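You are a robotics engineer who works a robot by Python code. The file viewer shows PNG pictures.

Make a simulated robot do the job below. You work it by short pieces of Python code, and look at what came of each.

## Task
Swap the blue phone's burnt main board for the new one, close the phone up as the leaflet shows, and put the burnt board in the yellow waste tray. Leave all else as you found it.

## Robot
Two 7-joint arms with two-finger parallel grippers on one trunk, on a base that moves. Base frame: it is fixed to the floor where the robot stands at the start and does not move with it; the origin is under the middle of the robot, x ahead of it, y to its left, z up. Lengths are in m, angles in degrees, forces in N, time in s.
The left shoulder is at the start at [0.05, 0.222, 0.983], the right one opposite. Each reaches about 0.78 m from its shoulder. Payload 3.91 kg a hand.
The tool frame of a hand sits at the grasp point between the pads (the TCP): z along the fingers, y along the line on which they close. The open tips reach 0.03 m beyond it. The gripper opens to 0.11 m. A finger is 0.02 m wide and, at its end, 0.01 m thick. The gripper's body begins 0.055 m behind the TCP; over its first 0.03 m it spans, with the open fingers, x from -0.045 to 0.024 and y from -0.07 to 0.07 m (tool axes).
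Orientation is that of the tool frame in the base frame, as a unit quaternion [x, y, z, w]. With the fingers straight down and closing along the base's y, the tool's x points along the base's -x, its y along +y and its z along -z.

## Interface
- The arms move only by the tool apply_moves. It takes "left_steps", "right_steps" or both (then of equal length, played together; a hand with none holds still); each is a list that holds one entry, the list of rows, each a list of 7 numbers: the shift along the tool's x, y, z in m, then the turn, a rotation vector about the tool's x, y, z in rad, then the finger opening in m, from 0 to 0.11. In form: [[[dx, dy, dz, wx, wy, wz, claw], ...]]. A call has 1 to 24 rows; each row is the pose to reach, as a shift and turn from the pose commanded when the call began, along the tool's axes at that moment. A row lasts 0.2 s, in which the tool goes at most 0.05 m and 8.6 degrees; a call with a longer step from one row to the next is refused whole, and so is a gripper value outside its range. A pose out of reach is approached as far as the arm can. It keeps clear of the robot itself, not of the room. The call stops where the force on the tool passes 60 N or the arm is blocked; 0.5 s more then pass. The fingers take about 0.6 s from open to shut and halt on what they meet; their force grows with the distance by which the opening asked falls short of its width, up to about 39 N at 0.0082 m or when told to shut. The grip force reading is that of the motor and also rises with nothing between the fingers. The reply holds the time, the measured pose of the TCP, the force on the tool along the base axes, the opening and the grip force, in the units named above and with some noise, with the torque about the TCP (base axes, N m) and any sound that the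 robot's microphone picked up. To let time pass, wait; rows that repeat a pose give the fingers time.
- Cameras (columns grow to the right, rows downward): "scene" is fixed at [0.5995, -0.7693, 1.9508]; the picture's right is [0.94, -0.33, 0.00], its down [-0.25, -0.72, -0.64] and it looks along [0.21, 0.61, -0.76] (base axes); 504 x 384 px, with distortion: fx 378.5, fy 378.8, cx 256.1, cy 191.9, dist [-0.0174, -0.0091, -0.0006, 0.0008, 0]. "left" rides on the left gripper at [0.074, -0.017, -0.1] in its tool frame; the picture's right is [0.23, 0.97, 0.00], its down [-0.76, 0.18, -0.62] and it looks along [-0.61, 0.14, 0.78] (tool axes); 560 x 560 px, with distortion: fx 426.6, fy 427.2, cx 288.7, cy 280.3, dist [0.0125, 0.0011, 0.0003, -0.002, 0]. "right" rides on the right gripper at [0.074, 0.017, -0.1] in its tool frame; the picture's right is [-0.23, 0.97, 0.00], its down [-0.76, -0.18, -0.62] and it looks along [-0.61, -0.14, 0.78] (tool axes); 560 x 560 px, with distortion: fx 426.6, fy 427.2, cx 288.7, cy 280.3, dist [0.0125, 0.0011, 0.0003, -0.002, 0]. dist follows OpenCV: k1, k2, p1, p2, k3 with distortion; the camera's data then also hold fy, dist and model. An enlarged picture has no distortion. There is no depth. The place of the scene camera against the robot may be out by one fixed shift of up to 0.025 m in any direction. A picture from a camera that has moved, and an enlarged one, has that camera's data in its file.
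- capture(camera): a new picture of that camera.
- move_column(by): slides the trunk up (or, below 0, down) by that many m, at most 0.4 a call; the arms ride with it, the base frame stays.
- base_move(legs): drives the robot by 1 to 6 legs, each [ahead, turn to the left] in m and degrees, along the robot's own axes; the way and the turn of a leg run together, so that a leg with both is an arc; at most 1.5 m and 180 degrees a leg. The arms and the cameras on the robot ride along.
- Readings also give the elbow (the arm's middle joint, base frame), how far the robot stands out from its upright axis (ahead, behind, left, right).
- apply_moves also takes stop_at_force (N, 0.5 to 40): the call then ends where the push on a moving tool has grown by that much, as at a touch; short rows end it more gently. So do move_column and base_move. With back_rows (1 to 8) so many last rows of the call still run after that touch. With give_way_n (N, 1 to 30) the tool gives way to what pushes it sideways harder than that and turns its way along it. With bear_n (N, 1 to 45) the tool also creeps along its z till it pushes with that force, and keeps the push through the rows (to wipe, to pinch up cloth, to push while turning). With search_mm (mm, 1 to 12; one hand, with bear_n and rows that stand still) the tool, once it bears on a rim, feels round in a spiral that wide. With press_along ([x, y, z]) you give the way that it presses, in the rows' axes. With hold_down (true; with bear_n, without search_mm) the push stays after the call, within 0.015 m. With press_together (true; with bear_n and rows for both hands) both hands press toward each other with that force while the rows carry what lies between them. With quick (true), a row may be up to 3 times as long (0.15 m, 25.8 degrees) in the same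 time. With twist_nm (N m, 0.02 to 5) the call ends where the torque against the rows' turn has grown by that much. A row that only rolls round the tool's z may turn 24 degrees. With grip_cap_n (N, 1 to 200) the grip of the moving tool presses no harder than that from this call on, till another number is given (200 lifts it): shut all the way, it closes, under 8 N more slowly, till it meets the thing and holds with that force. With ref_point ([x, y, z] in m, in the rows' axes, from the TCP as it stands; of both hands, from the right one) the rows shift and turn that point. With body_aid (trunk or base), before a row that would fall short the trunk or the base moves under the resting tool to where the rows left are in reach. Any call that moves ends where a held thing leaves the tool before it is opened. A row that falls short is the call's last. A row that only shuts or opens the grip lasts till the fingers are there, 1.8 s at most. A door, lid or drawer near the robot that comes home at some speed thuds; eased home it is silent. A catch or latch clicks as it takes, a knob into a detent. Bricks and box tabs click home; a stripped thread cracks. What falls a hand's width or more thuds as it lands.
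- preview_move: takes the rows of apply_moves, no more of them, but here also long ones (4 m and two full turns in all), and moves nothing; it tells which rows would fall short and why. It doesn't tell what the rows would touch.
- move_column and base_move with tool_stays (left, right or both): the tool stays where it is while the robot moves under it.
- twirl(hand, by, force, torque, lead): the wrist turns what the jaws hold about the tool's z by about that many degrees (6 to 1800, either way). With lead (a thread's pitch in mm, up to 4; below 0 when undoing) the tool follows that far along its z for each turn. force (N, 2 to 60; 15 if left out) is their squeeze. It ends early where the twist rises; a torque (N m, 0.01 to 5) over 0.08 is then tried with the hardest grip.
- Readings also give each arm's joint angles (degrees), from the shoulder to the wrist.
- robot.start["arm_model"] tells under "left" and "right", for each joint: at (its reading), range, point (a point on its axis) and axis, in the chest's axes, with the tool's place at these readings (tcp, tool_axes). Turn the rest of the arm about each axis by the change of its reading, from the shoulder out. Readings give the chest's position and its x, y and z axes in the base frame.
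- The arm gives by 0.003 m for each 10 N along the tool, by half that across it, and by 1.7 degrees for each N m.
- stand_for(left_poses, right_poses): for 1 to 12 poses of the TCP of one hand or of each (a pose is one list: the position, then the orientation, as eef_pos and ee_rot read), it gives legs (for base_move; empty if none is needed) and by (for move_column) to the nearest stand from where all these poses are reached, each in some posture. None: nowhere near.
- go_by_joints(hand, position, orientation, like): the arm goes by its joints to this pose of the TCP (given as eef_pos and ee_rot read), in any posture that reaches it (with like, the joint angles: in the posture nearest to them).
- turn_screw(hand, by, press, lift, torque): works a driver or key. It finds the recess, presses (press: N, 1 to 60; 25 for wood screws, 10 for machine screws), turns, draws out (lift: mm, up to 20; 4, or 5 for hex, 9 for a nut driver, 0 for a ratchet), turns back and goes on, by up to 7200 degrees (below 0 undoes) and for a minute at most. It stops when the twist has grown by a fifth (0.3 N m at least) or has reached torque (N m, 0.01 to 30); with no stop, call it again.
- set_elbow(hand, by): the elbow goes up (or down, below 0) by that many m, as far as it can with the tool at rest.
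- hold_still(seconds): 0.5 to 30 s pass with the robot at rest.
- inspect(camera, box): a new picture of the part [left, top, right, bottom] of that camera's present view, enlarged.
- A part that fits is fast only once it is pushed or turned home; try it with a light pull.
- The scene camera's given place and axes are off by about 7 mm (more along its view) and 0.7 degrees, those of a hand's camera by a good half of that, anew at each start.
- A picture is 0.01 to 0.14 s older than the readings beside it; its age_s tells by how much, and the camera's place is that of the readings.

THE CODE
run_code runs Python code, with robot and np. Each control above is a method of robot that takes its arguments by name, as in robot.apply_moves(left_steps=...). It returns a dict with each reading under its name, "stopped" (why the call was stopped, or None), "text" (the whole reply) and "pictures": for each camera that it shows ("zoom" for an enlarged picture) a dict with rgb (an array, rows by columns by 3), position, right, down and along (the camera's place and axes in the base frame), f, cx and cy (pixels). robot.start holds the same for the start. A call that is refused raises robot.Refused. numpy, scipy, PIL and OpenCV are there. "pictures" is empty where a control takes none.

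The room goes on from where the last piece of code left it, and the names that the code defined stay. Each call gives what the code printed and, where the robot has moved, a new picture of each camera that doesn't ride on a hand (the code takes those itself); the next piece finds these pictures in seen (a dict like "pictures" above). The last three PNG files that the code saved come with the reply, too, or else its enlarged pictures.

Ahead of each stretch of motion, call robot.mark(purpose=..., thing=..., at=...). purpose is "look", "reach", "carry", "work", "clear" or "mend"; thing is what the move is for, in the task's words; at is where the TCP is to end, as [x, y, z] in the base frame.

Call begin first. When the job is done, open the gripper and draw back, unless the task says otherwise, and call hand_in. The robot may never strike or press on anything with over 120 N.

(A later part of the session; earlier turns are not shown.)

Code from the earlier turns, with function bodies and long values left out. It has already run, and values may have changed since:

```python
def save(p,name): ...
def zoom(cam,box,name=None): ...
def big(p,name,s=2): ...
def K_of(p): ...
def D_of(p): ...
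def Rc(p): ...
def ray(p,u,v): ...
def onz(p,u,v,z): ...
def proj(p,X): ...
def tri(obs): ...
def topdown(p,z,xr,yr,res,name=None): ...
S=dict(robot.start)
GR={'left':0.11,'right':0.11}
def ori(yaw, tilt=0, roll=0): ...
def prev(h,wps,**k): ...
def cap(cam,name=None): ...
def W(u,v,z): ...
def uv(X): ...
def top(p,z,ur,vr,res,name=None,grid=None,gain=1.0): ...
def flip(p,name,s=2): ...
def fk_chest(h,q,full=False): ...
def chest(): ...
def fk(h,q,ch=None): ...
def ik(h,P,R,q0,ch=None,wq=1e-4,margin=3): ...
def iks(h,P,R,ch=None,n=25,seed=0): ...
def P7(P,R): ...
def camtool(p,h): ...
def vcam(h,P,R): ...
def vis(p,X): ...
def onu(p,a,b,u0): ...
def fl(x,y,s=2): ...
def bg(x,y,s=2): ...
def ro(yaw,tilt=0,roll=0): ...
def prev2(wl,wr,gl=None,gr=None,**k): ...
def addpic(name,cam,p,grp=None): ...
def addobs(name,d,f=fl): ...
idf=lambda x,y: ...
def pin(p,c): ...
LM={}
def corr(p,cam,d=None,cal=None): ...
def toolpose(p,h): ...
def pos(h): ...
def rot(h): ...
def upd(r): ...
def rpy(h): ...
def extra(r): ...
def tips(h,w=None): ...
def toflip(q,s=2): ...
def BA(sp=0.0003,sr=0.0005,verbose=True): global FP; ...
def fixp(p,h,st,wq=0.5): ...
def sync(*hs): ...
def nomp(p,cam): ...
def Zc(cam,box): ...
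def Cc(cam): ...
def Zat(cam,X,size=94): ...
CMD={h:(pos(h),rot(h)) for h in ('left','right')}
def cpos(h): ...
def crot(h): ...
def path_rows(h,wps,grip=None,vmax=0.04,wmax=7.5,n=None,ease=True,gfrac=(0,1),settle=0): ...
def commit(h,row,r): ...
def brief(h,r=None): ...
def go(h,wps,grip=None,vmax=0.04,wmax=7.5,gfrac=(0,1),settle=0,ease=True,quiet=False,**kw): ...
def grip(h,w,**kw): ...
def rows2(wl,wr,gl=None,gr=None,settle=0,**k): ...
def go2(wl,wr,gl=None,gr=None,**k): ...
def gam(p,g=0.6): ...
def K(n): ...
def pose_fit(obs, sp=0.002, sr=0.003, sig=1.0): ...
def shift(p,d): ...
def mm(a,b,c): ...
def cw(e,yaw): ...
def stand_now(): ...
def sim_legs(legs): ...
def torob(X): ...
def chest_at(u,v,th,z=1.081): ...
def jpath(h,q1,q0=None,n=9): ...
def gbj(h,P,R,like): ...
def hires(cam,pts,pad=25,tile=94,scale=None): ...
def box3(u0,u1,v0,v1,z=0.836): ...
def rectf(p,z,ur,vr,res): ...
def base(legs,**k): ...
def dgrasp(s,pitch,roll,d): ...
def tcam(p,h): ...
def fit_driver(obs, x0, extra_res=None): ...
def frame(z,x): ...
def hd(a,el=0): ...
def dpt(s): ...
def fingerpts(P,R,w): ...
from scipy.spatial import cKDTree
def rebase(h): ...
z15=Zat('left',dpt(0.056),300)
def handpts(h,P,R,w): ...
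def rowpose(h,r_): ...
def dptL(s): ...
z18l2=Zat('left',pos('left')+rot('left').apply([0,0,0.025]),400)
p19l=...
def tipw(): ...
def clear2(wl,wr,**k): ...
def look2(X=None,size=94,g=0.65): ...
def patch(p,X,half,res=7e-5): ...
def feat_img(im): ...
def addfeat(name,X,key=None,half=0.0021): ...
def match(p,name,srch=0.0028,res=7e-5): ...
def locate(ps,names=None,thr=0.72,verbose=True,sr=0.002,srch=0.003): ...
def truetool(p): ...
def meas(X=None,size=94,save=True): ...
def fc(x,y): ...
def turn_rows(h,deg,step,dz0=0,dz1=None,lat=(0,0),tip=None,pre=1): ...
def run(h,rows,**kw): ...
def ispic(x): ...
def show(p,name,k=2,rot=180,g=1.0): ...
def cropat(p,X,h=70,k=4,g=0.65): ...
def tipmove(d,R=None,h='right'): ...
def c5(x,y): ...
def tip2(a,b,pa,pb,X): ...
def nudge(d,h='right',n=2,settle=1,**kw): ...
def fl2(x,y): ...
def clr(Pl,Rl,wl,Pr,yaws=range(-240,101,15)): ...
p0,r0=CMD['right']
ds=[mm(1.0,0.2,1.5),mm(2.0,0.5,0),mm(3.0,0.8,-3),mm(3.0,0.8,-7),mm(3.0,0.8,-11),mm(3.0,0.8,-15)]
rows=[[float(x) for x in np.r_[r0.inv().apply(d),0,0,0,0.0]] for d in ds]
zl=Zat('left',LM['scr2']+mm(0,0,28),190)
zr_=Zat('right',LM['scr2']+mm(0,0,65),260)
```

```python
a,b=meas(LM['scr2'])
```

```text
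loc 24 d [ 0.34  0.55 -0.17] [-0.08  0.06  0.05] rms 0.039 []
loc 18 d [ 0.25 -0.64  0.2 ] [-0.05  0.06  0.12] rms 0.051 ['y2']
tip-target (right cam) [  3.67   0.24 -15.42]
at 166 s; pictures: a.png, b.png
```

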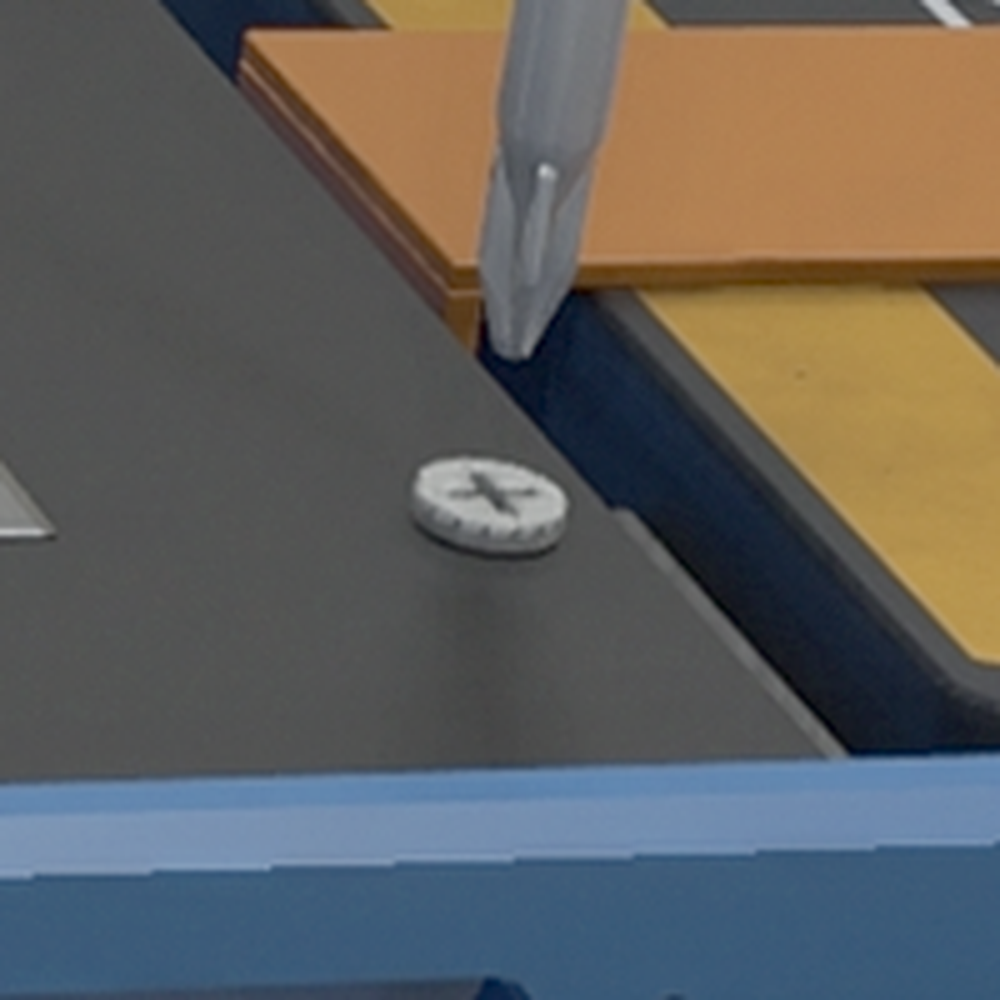

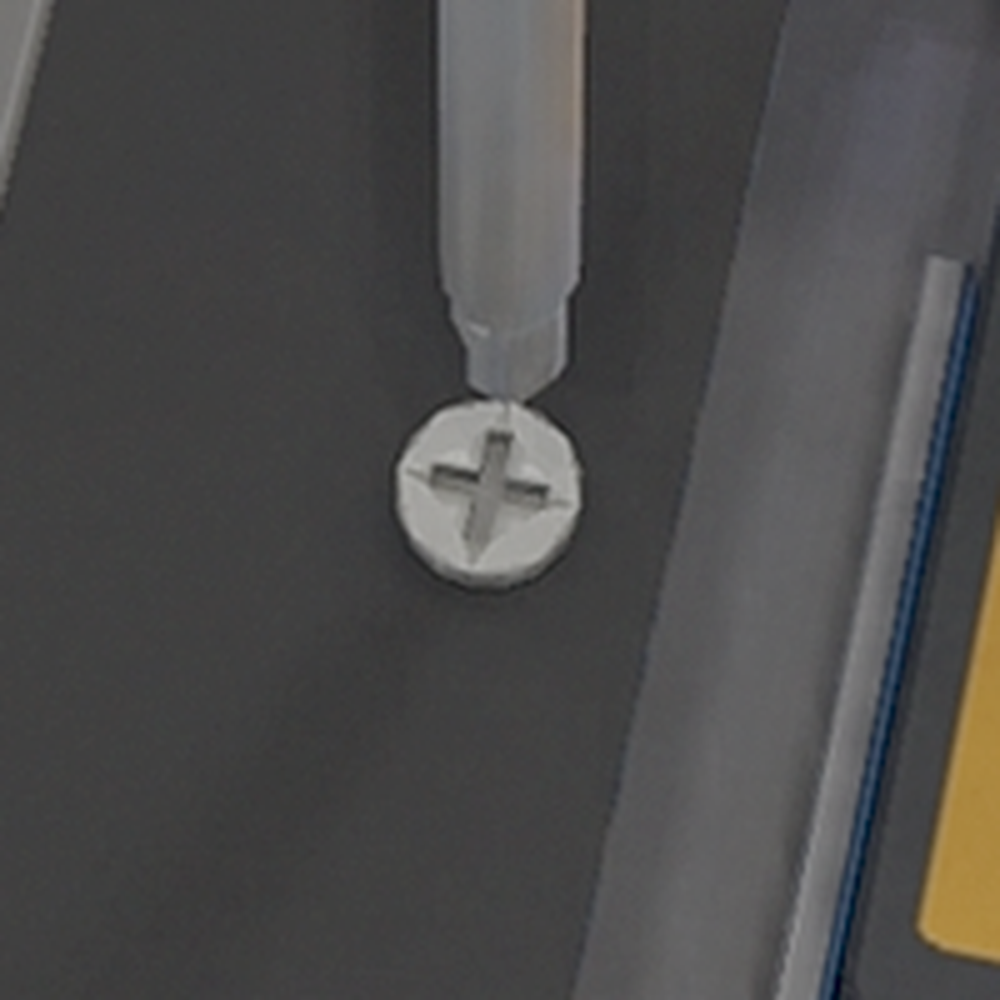

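```python
Xt,_=tip2(a,b,(512,355),(507,388),LM['scr2']); print((uv(Xt-LM['scr2'])*1000).round(2))
P,R=truetool(b); TIP=R.inv().apply(Xt-P); print(TIP*1000)
dd=uv(LM['scr2']-Xt)*1000
nudge(mm(dd[0],dd[1],dd[2]-1.0),n=2,settle=1)
print(S.get('right_mean force'))
a,b=meas(LM['scr2'])
```

```text
[ 0.57 -0.12  2.55]
[-0.3402  0.5274 81.5078]
right t 166.3 uvz [0.7534 0.0366 0.9182] err [-0.1  0.7  0.3] ytr [25.75  0.09 -0.08] F [0.3 0.3 2.9] w 0.0112 ff 3.8 J [ 93  -3 -89  68 -88  92 -97] stop None
  M [-0.03, 0.0, -0.03]
[0.04, -0.26, 11.97]
loc 24 d [ 0.35  0.47 -0.16] [-0.07  0.06  0.04] rms 0.037 []
loc 18 d [ 0.81 -1.25  0.87] [-0.06  0.08  0.1 ] rms 0.052 ['y2']
tip-target (right cam) [ 0.49  0.19 -0.11]
at 166 s; pictures: scene, a.png, b.png
```

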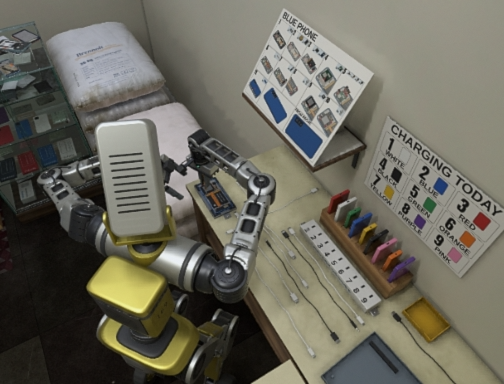

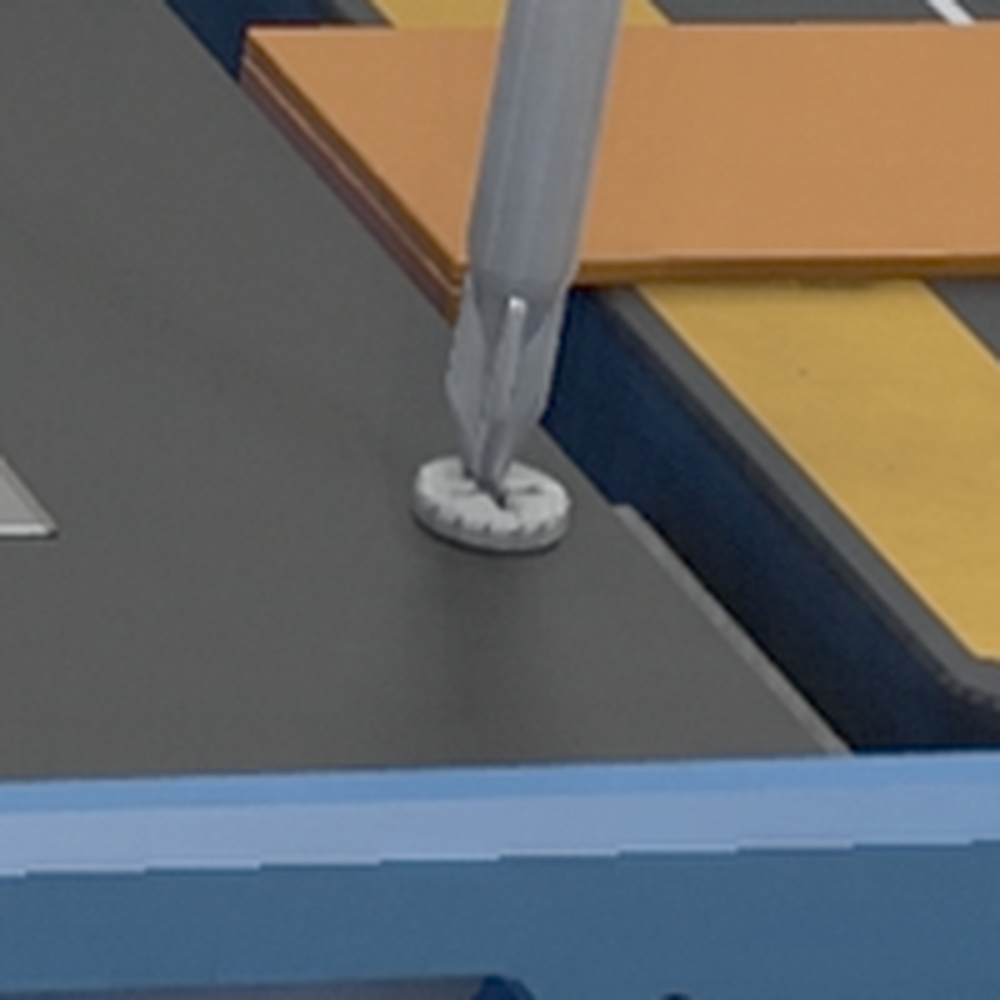

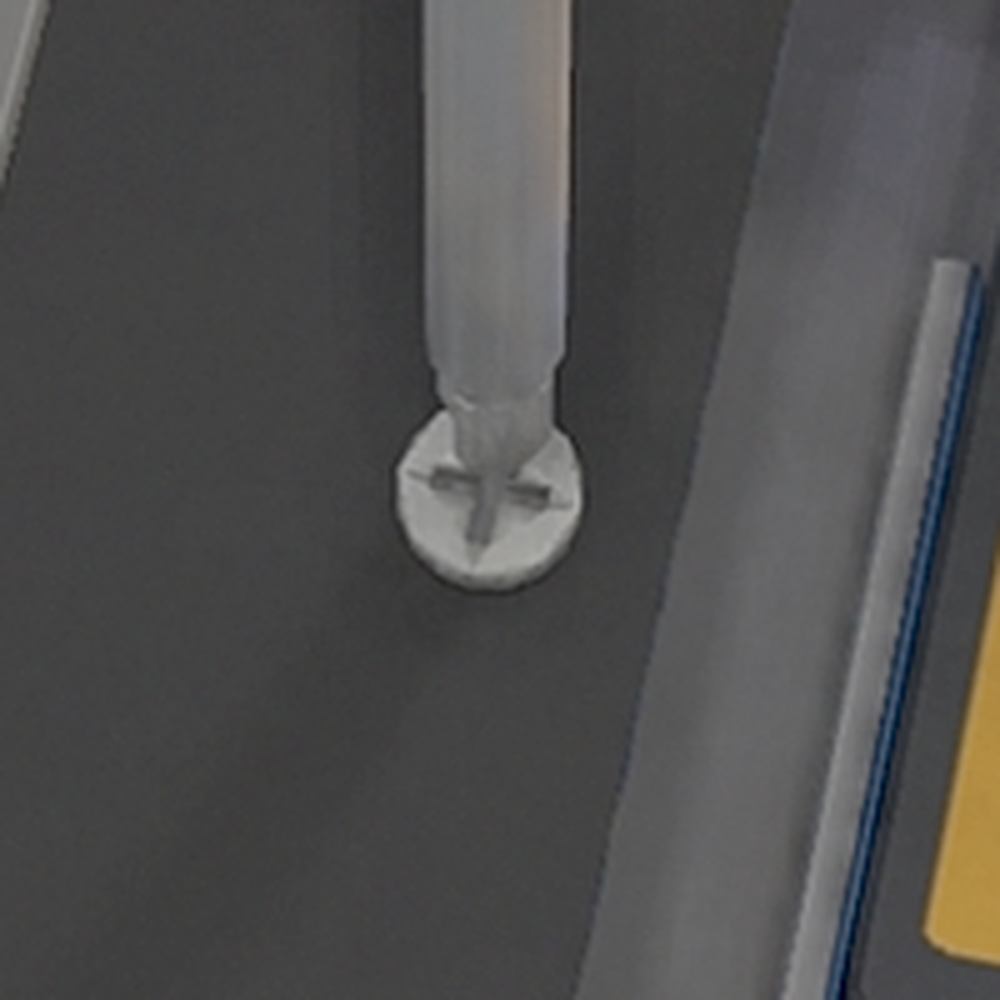

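```python
nudge(mm(0,0,-22),n=6,settle=1,grip_cap_n=2.5,stop_at_force=13)
zl=Zat('left',LM['scr2']+mm(0,0,20),190); flip(gam(zl,0.7),'a.png',2)
zr_=Zat('right',LM['scr2']+mm(0,0,55),300); flip(gam(zr_,0.6),'b.png',2)
```

```text
CMD reset right
right t 168.2 uvz [0.7537 0.0368 0.8971] err [0. 0. 0.] ytr [25.82  0.08 -0.09] F [-1.2  0.6  0.1] w 0.0094 ff 17.5 J [ 91  -3 -91  69 -89  90 -97] stop stopped in row 7 (right hand): the held thing left the tool; the commanded pose is now the measured one
  > stopped in row 7 (right hand): the held thing left the tool; the commanded pose is now the measured one
  M [0.01, 0.0, 0.0]
at 168 s; pictures: scene, a.png, b.png
```

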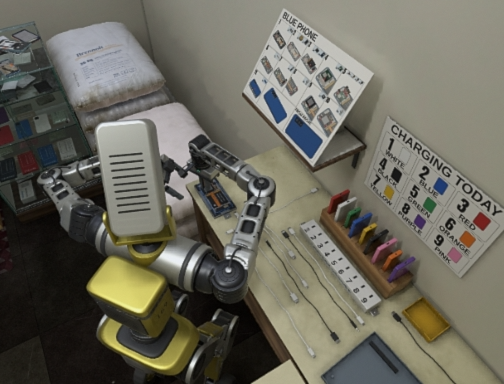

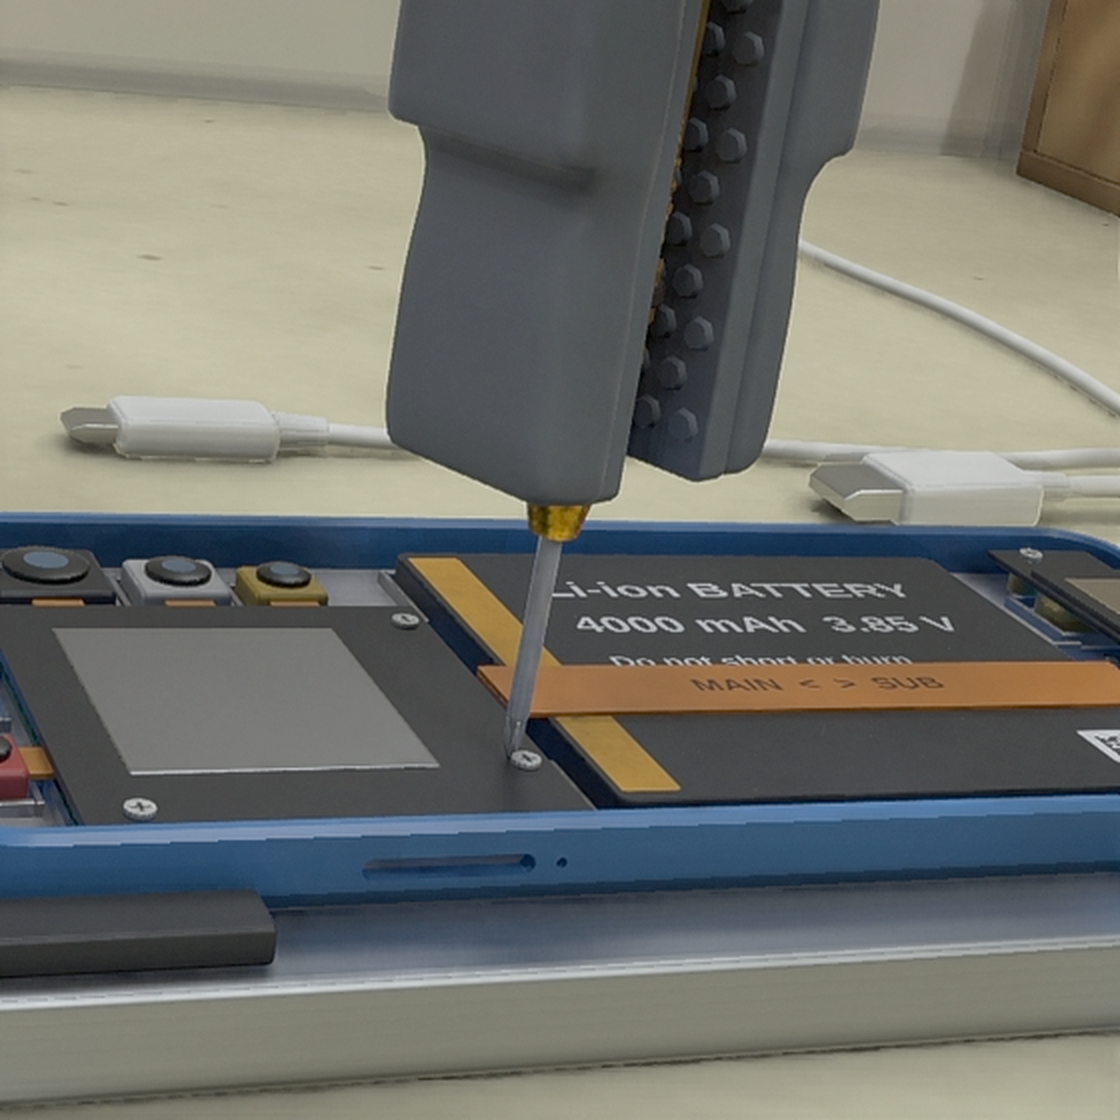

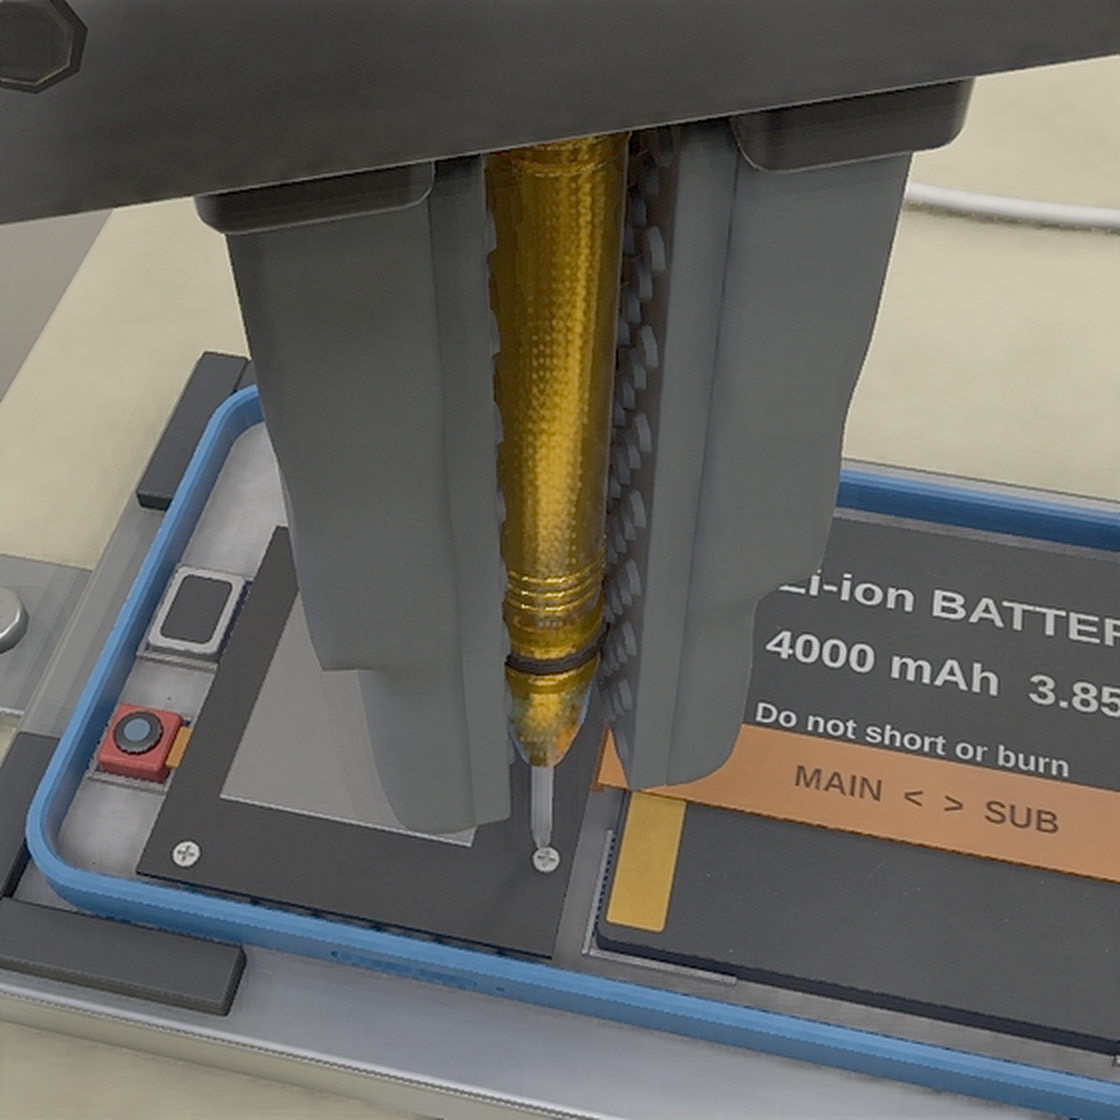

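```python
nudge(mm(0,0,1.8),n=1,settle=3,grip_cap_n=200)
TIP=np.array([0,0,0.060])
a,b=meas(LM['scr2'])
```

```text
right t 169.1 uvz [0.7535 0.0368 0.9001] err [-0.2 -0.1  1.2] ytr [25.76  0.02 -0.06] F [ 0.8 -0.6  0. ] w 0.0092 ff 39.0 J [ 91  -3 -90  69 -89  90 -97] stop None
  > left_mean force: [0.27, -0.09, 0.06]
  > right_mean force: [0.06, -0.04, -0.2]
  M [0.0, 0.02, -0.01]
loc 23 d [ 0.32  0.54 -0.32] [-0.16  0.02  0.03] rms 0.036 []
loc 16 d [ 0.71 -1.15 -1.4 ] [-0.06  0.06  0.1 ] rms 0.056 ['y2']
tip-target (right cam) [ 0.4  -0.13  1.05]
at 169 s; pictures: scene, a.png, b.png
```

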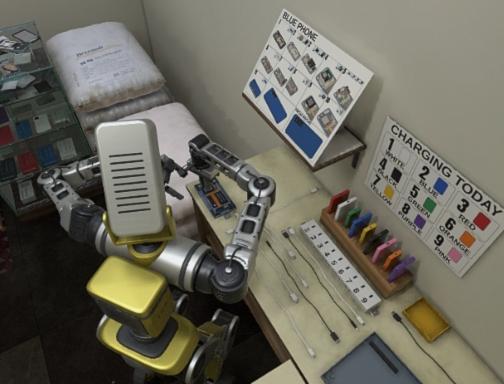

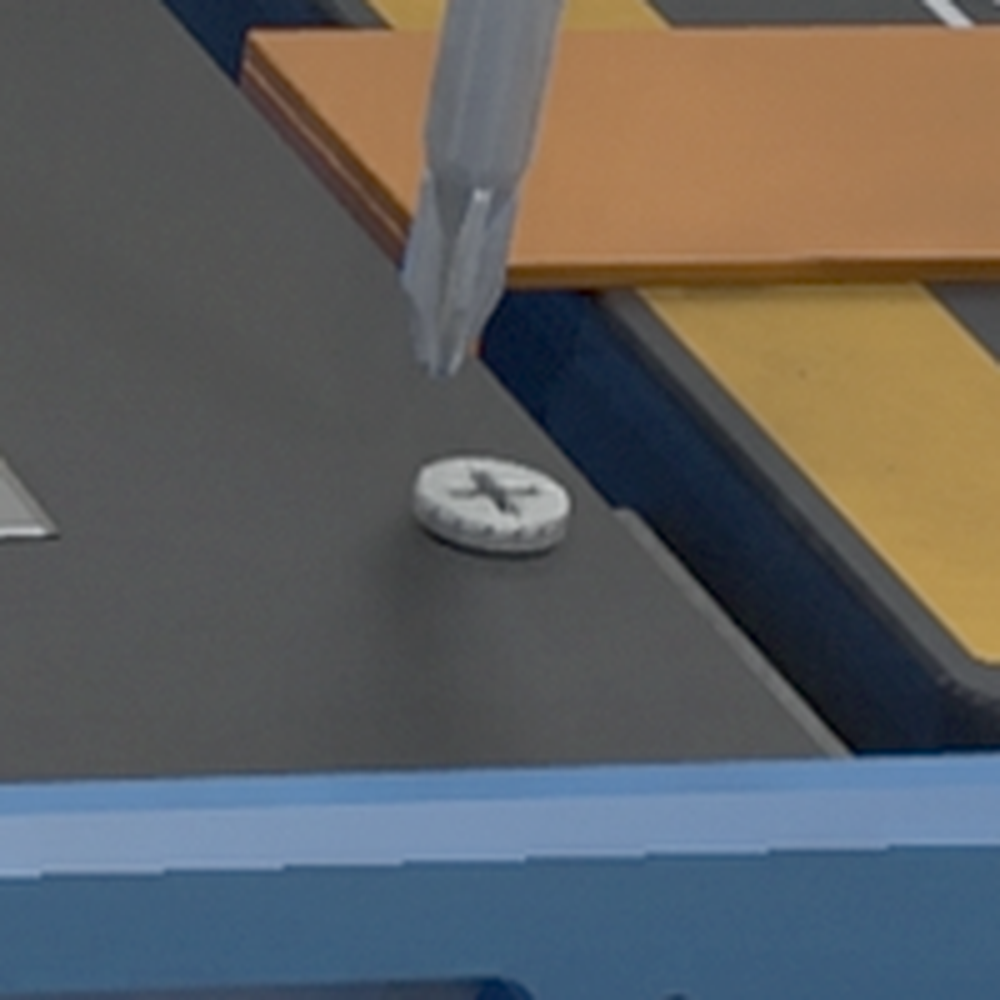

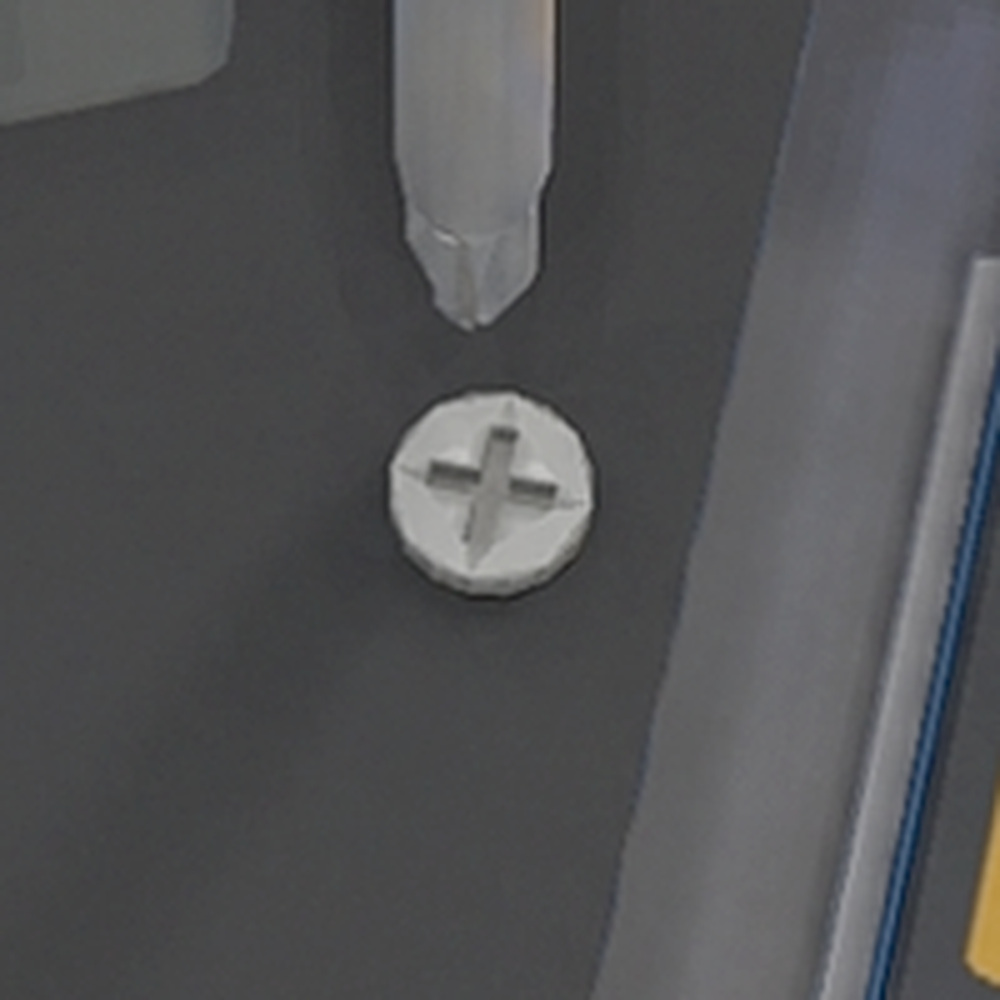

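```python
Xt,_=tip2(a,b,(440,372),(474,318),LM['scr2']); print((uv(Xt-LM['scr2'])*1000).round(2))
P,R=truetool(b); TIP=R.inv().apply(Xt-P); print(TIP*1000, uv(R.apply([0,0,1])))
print(clr(cpos('left'),crot('left'),0.11,LM['scr2']+mm(0,0,58)))
print(S['right_joint angles'], robot.start['arm_model']['right'].keys() if isinstance(robot.start['arm_model']['right'],dict) else None)
print(robot.start['arm_model']['right'])
```

```text
[1.7  0.69 1.66]
[-1.5251  0.1678 59.3857] [-0.0005 -0.0016 -1.    ]
[57 56 58 56 56 39 31 30 33 29 30 42 35 15 11  9  7 30 31 30 33 29 30]
[91.0, -3.1, -90.4, 68.7, -88.9, 89.9, -97.1] dict_keys(['at', 'range', 'point', 'axis', 'slides', 'tcp', 'tool_axes'])
{'at': [116.6, 15.66, -81.81, 60.96, -73.5, 115.16, -129.11], 'range': [[-66.0, 170.0], [-23.0, 147.0], [-147.0, 147.0], [2.0, 144.0], [-164.0, 164.0], [-115.0, 115.0], [-172.0, 172.0]], 'point': [[0.05, -0.1578, 0.0], [0.05, -0.2222, 0.0], [0.1269, -0.2463, 0.0385], [0.3097, -0.2835, 0.1332], [0.3757, -0.2328, 0.1776], [0.4875, -0.0953, 0.2608], [0.4875, -0.0953, 0.2058]], 'axis': [[0.0, -1.0, 0.0], [0.4478, 0.0, -0.8942], [0.8609, -0.27, 0.4311], [-0.4776, -0.1371, 0.8678], [0.5711, 0.7022, 0.4252], [-0.7758, 0.6309, 0.0], [0.0, 0.0001, -1.0]], 'slides': [False, False, False, False, False, False, False], 'tcp': [0.4875, -0.0953, 0.0708], 'tool_axes': [[-1.0, 0.0001, 0.0], [0.0001, 1.0, 0.0001], [0.0, 0.0001, -1.0]]}
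at 169 s; pictures: none, as the robot has not moved
```

```python
robot.mark(purpose='work',thing='shield screw',at=[float(x) for x in LM['scr2']+mm(0,0,59)])
def nudge2(dl,dr,n=3,settle=1,**kw):
    R_={}
    for h,d in(('left',dl),('right',dr)):
        p0,r0=CMD[h]; rows=[[float(x) for x in np.r_[r0.inv().apply(d*i/n),0,0,0,GR[h]]] for i in range(1,n+1)]; R_[h]=rows+[rows[-1]]*settle
    r=upd(robot.apply_moves(left_steps=[R_['left']],right_steps=[R_['right']],**kw))
    for h in R_: commit(h,R_[h][-1],r); brief(h)
    extra(r)
nudge2(mm(-27,12,0),mm(-1.7,-0.7,-1.3))
a,b=meas(LM['scr2'])
```

```text
left t 170.1 uvz [0.641  0.0994 0.9016] err [ 0.4 -1.9  1.6] ytr [-29.95  38.06   0.15] F [ 0.1  0.6 -0.3] w 0.1077 ff 0.0 J [ 50  71 -51 122  94 -61 -24] stop None
right t 170.1 uvz [0.7529 0.0365 0.8972] err [ 0.8  0.4 -0.4] ytr [25.74  0.09 -0.05] F [-1.4  0.6  1.6] w 0.0092 ff 38.9 J [ 91  -3 -90  69 -89  90 -97] stop None
loc 26 d [-0.1  -0.86 -0.09] [-0.08 -0.01  0.05] rms 0.043 []
loc 17 d [ 0.6  -1.62 -0.08] [-0.1   0.07  0.1 ] rms 0.077 ['y2', 't0']
tip-target (right cam) [ 0.95 -0.13  0.05]
at 170 s; pictures: scene, a.png, b.png
```

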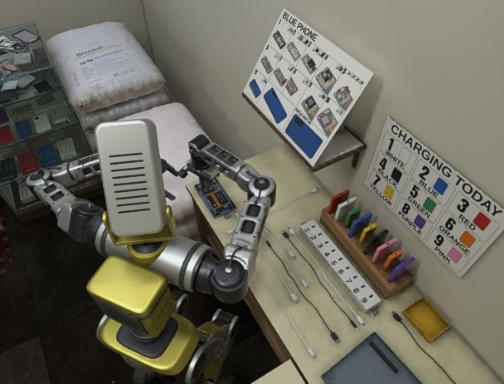

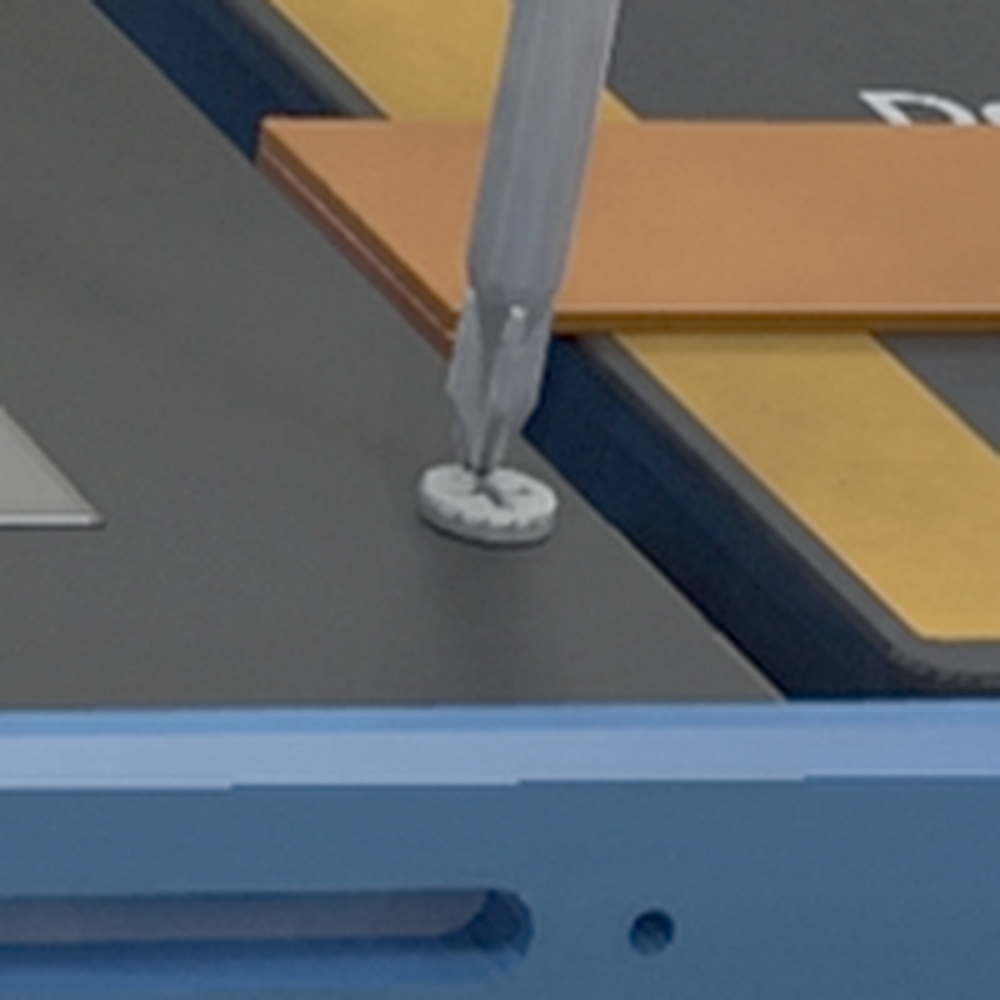

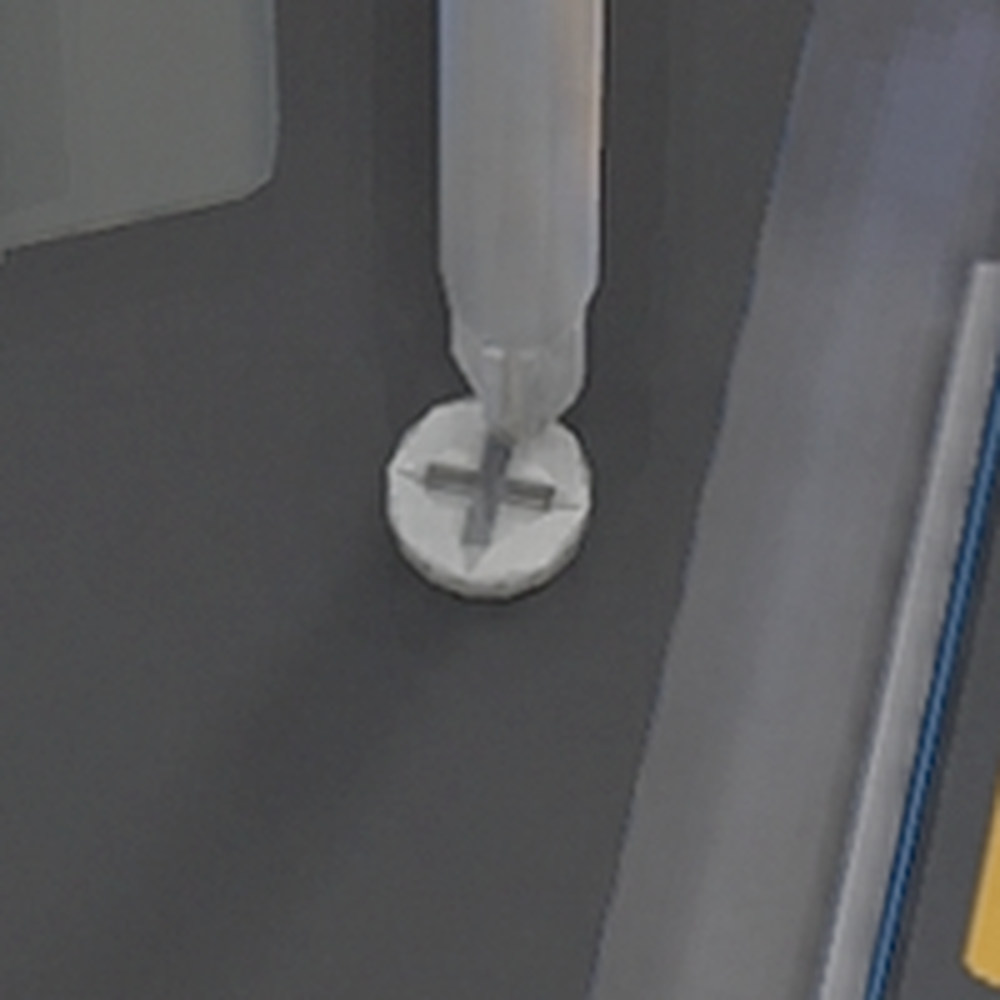

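```python
nudge(mm(-0.6,0.1,0.1),n=1,settle=1)
a,b=meas(LM['scr2'])
```

```text
right t 170.5 uvz [0.7518 0.0355 0.8974] err [ 0.3 -0.8 -0.3] ytr [25.72  0.03 -0.04] F [-0.5  0.8  0.3] w 0.0092 ff 38.9 J [ 91  -3 -90  69 -89  90 -97] stop None
  M [0.02, 0.0, 0.04]
loc 25 d [ 0.09 -0.8  -0.1 ] [-0.1   0.01  0.01] rms 0.039 []
loc 14 d [ 0.89 -0.17 -0.33] [-0.1   0.04  0.13] rms 0.059 ['y2']
tip-target (right cam) [0.14 0.28 0.03]
at 171 s; pictures: scene, a.png, b.png
```

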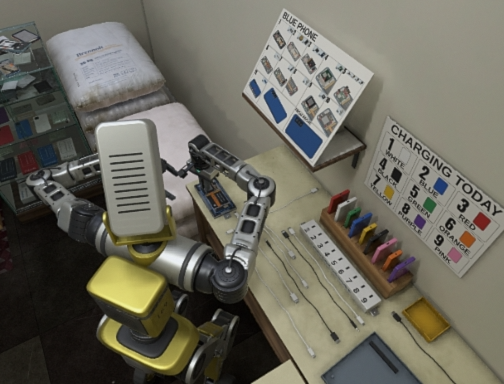

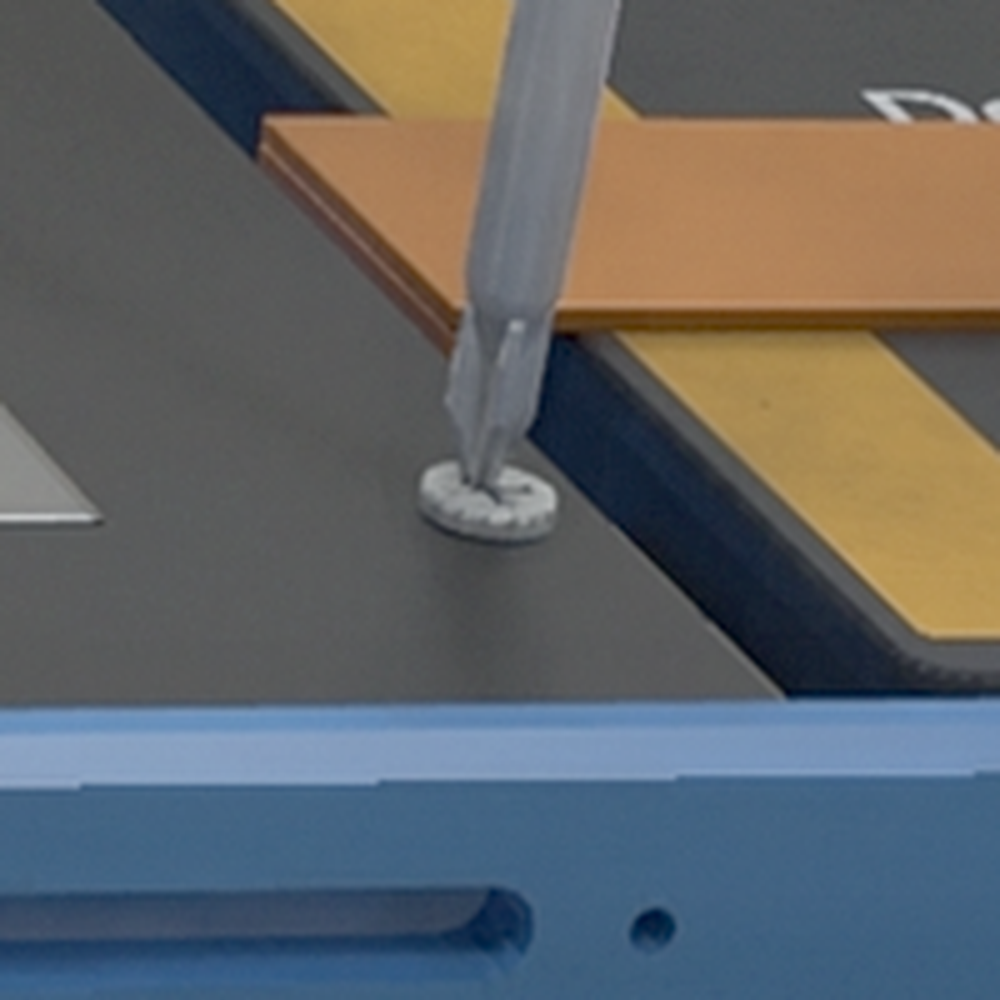

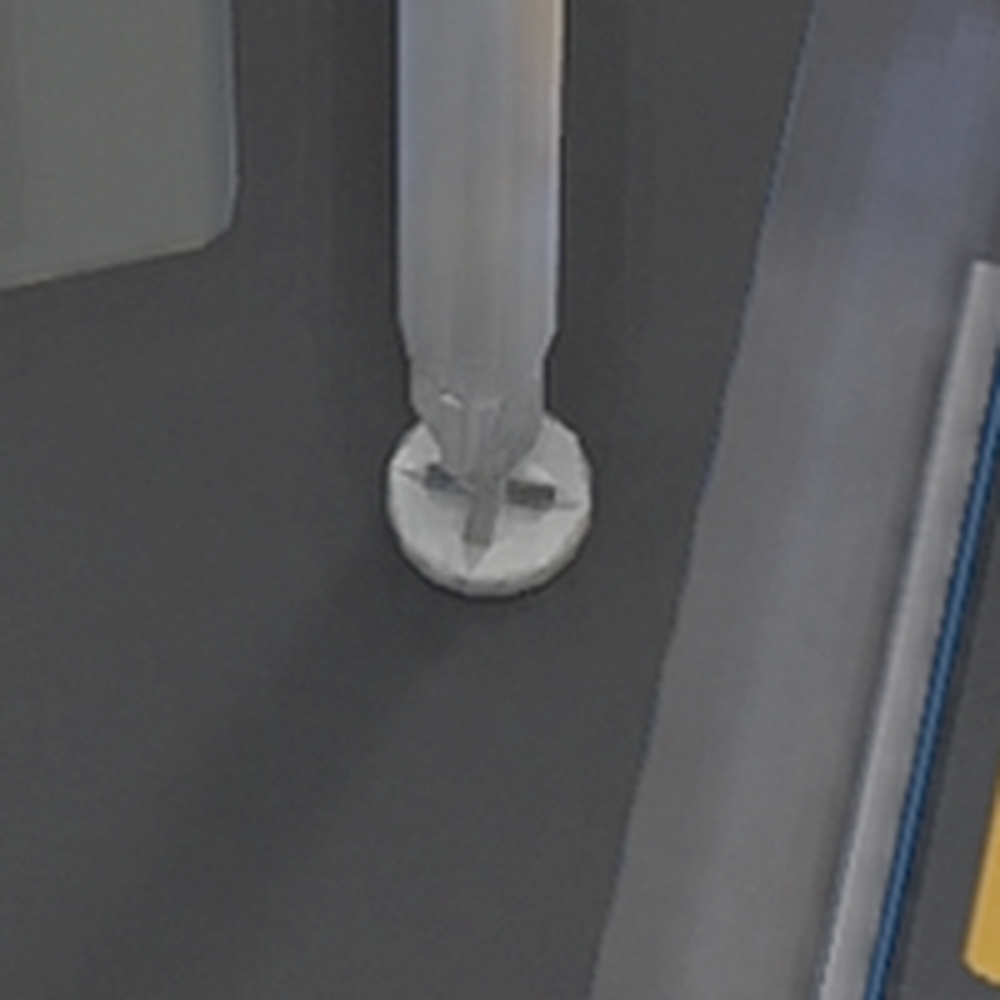

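```python
rows=turn_rows('right',62,7,dz0=-4.5,dz1=-4.5,pre=3)
rows[0][2]*=0.35; rows[1][2]*=0.7
run('right',rows+[rows[-1]]*2)
a,b=meas(LM['scr2'])
```

```text
right t 173.7 uvz [0.7547 0.0349 0.8967] err [ 1.9 -0.6  3.5] ytr [87.6   0.2  -0.14] F [ 1.  -0.7  9.2] w 0.0092 ff 39.1 J [  91   -3  -90   69  -89   90 -159] stop None
  > left_mean force: [0.19, -0.25, 0.01]
  > right_mean force: [1.07, -1.08, 10.24]
  M [-0.08, -0.04, 0.02]
loc 24 d [ 0.29 -0.92  0.13] [-0.12  0.04  0.04] rms 0.041 []
loc 4 d [-1.23 -0.64  0.29] [-0.04  0.02  0.06] rms 0.017 []
tip-target (right cam) [-0.27  0.23  0.01]
at 174 s; pictures: scene, a.png, b.png
```

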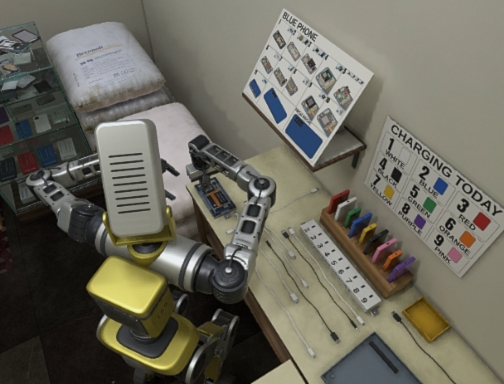

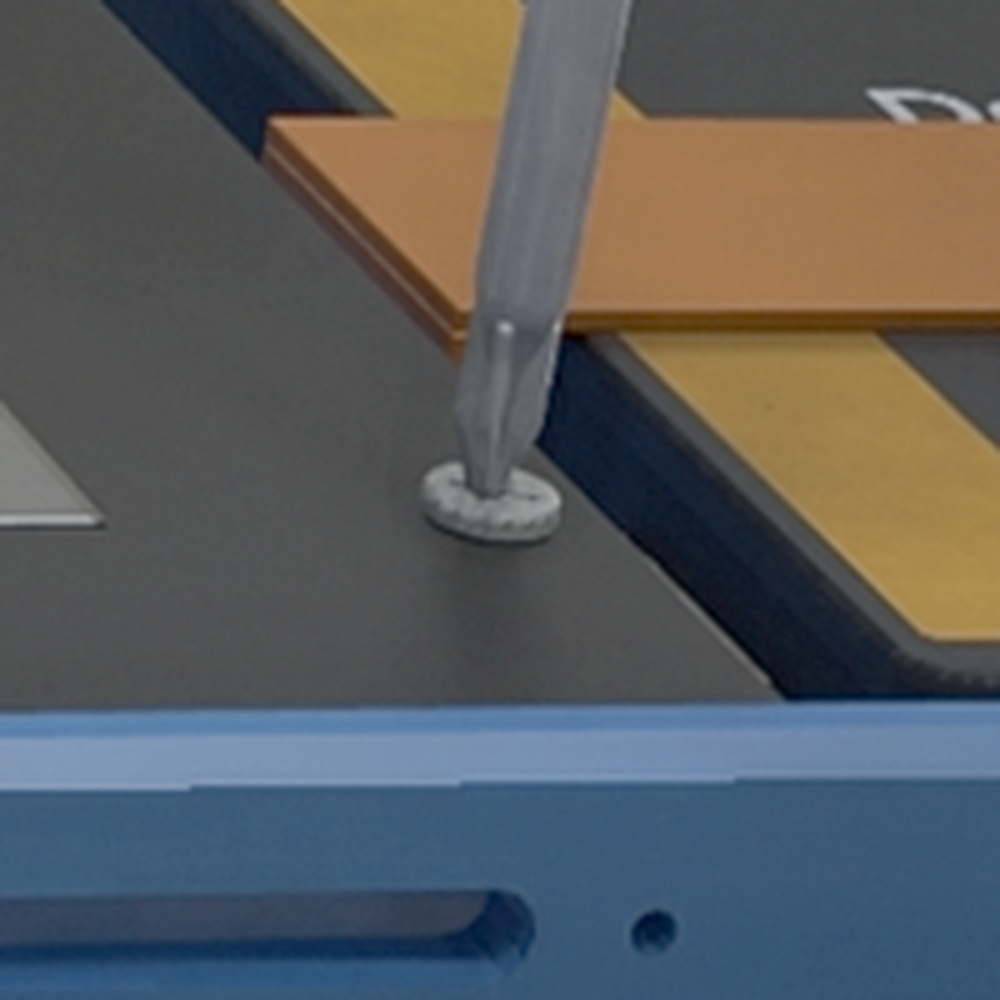

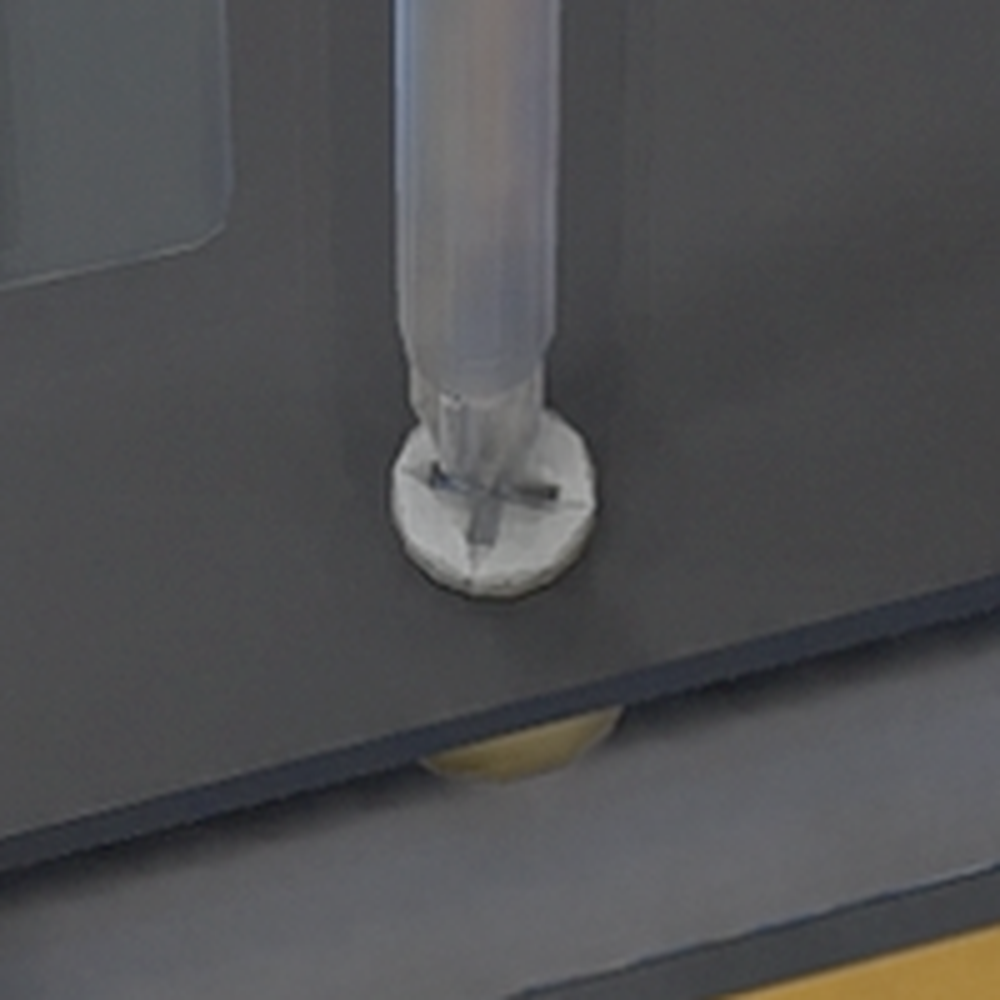

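```python
nudge(mm(0.1,1.45,0.8),n=2,settle=2,grip_cap_n=10)
a,b=meas(LM['scr2'])
```

```text
right t 174.5 uvz [0.7535 0.0349 0.8957] err [ 0.5 -2.   1.7] ytr [87.62  0.1   0.03] F [-0.6 -0.6  5.6] w 0.0094 ff 12.4 J [  91   -3  -90   69  -89   90 -159] stop None
  > left_mean force: [-0.32, -0.33, -0.05]
  > right_mean force: [0.21, -0.47, 5.74]
  M [-0.01, -0.05, 0.01]
loc 26 d [-0.02 -0.98  0.1 ] [-0.06  0.02  0.03] rms 0.045 []
loc 4 d [0.16 0.32 1.11] [-0.01 -0.03  0.14] rms 0.02 []
tip-target (right cam) [-0.24  1.21 -0.12]
at 175 s; pictures: scene, a.png, b.png
```

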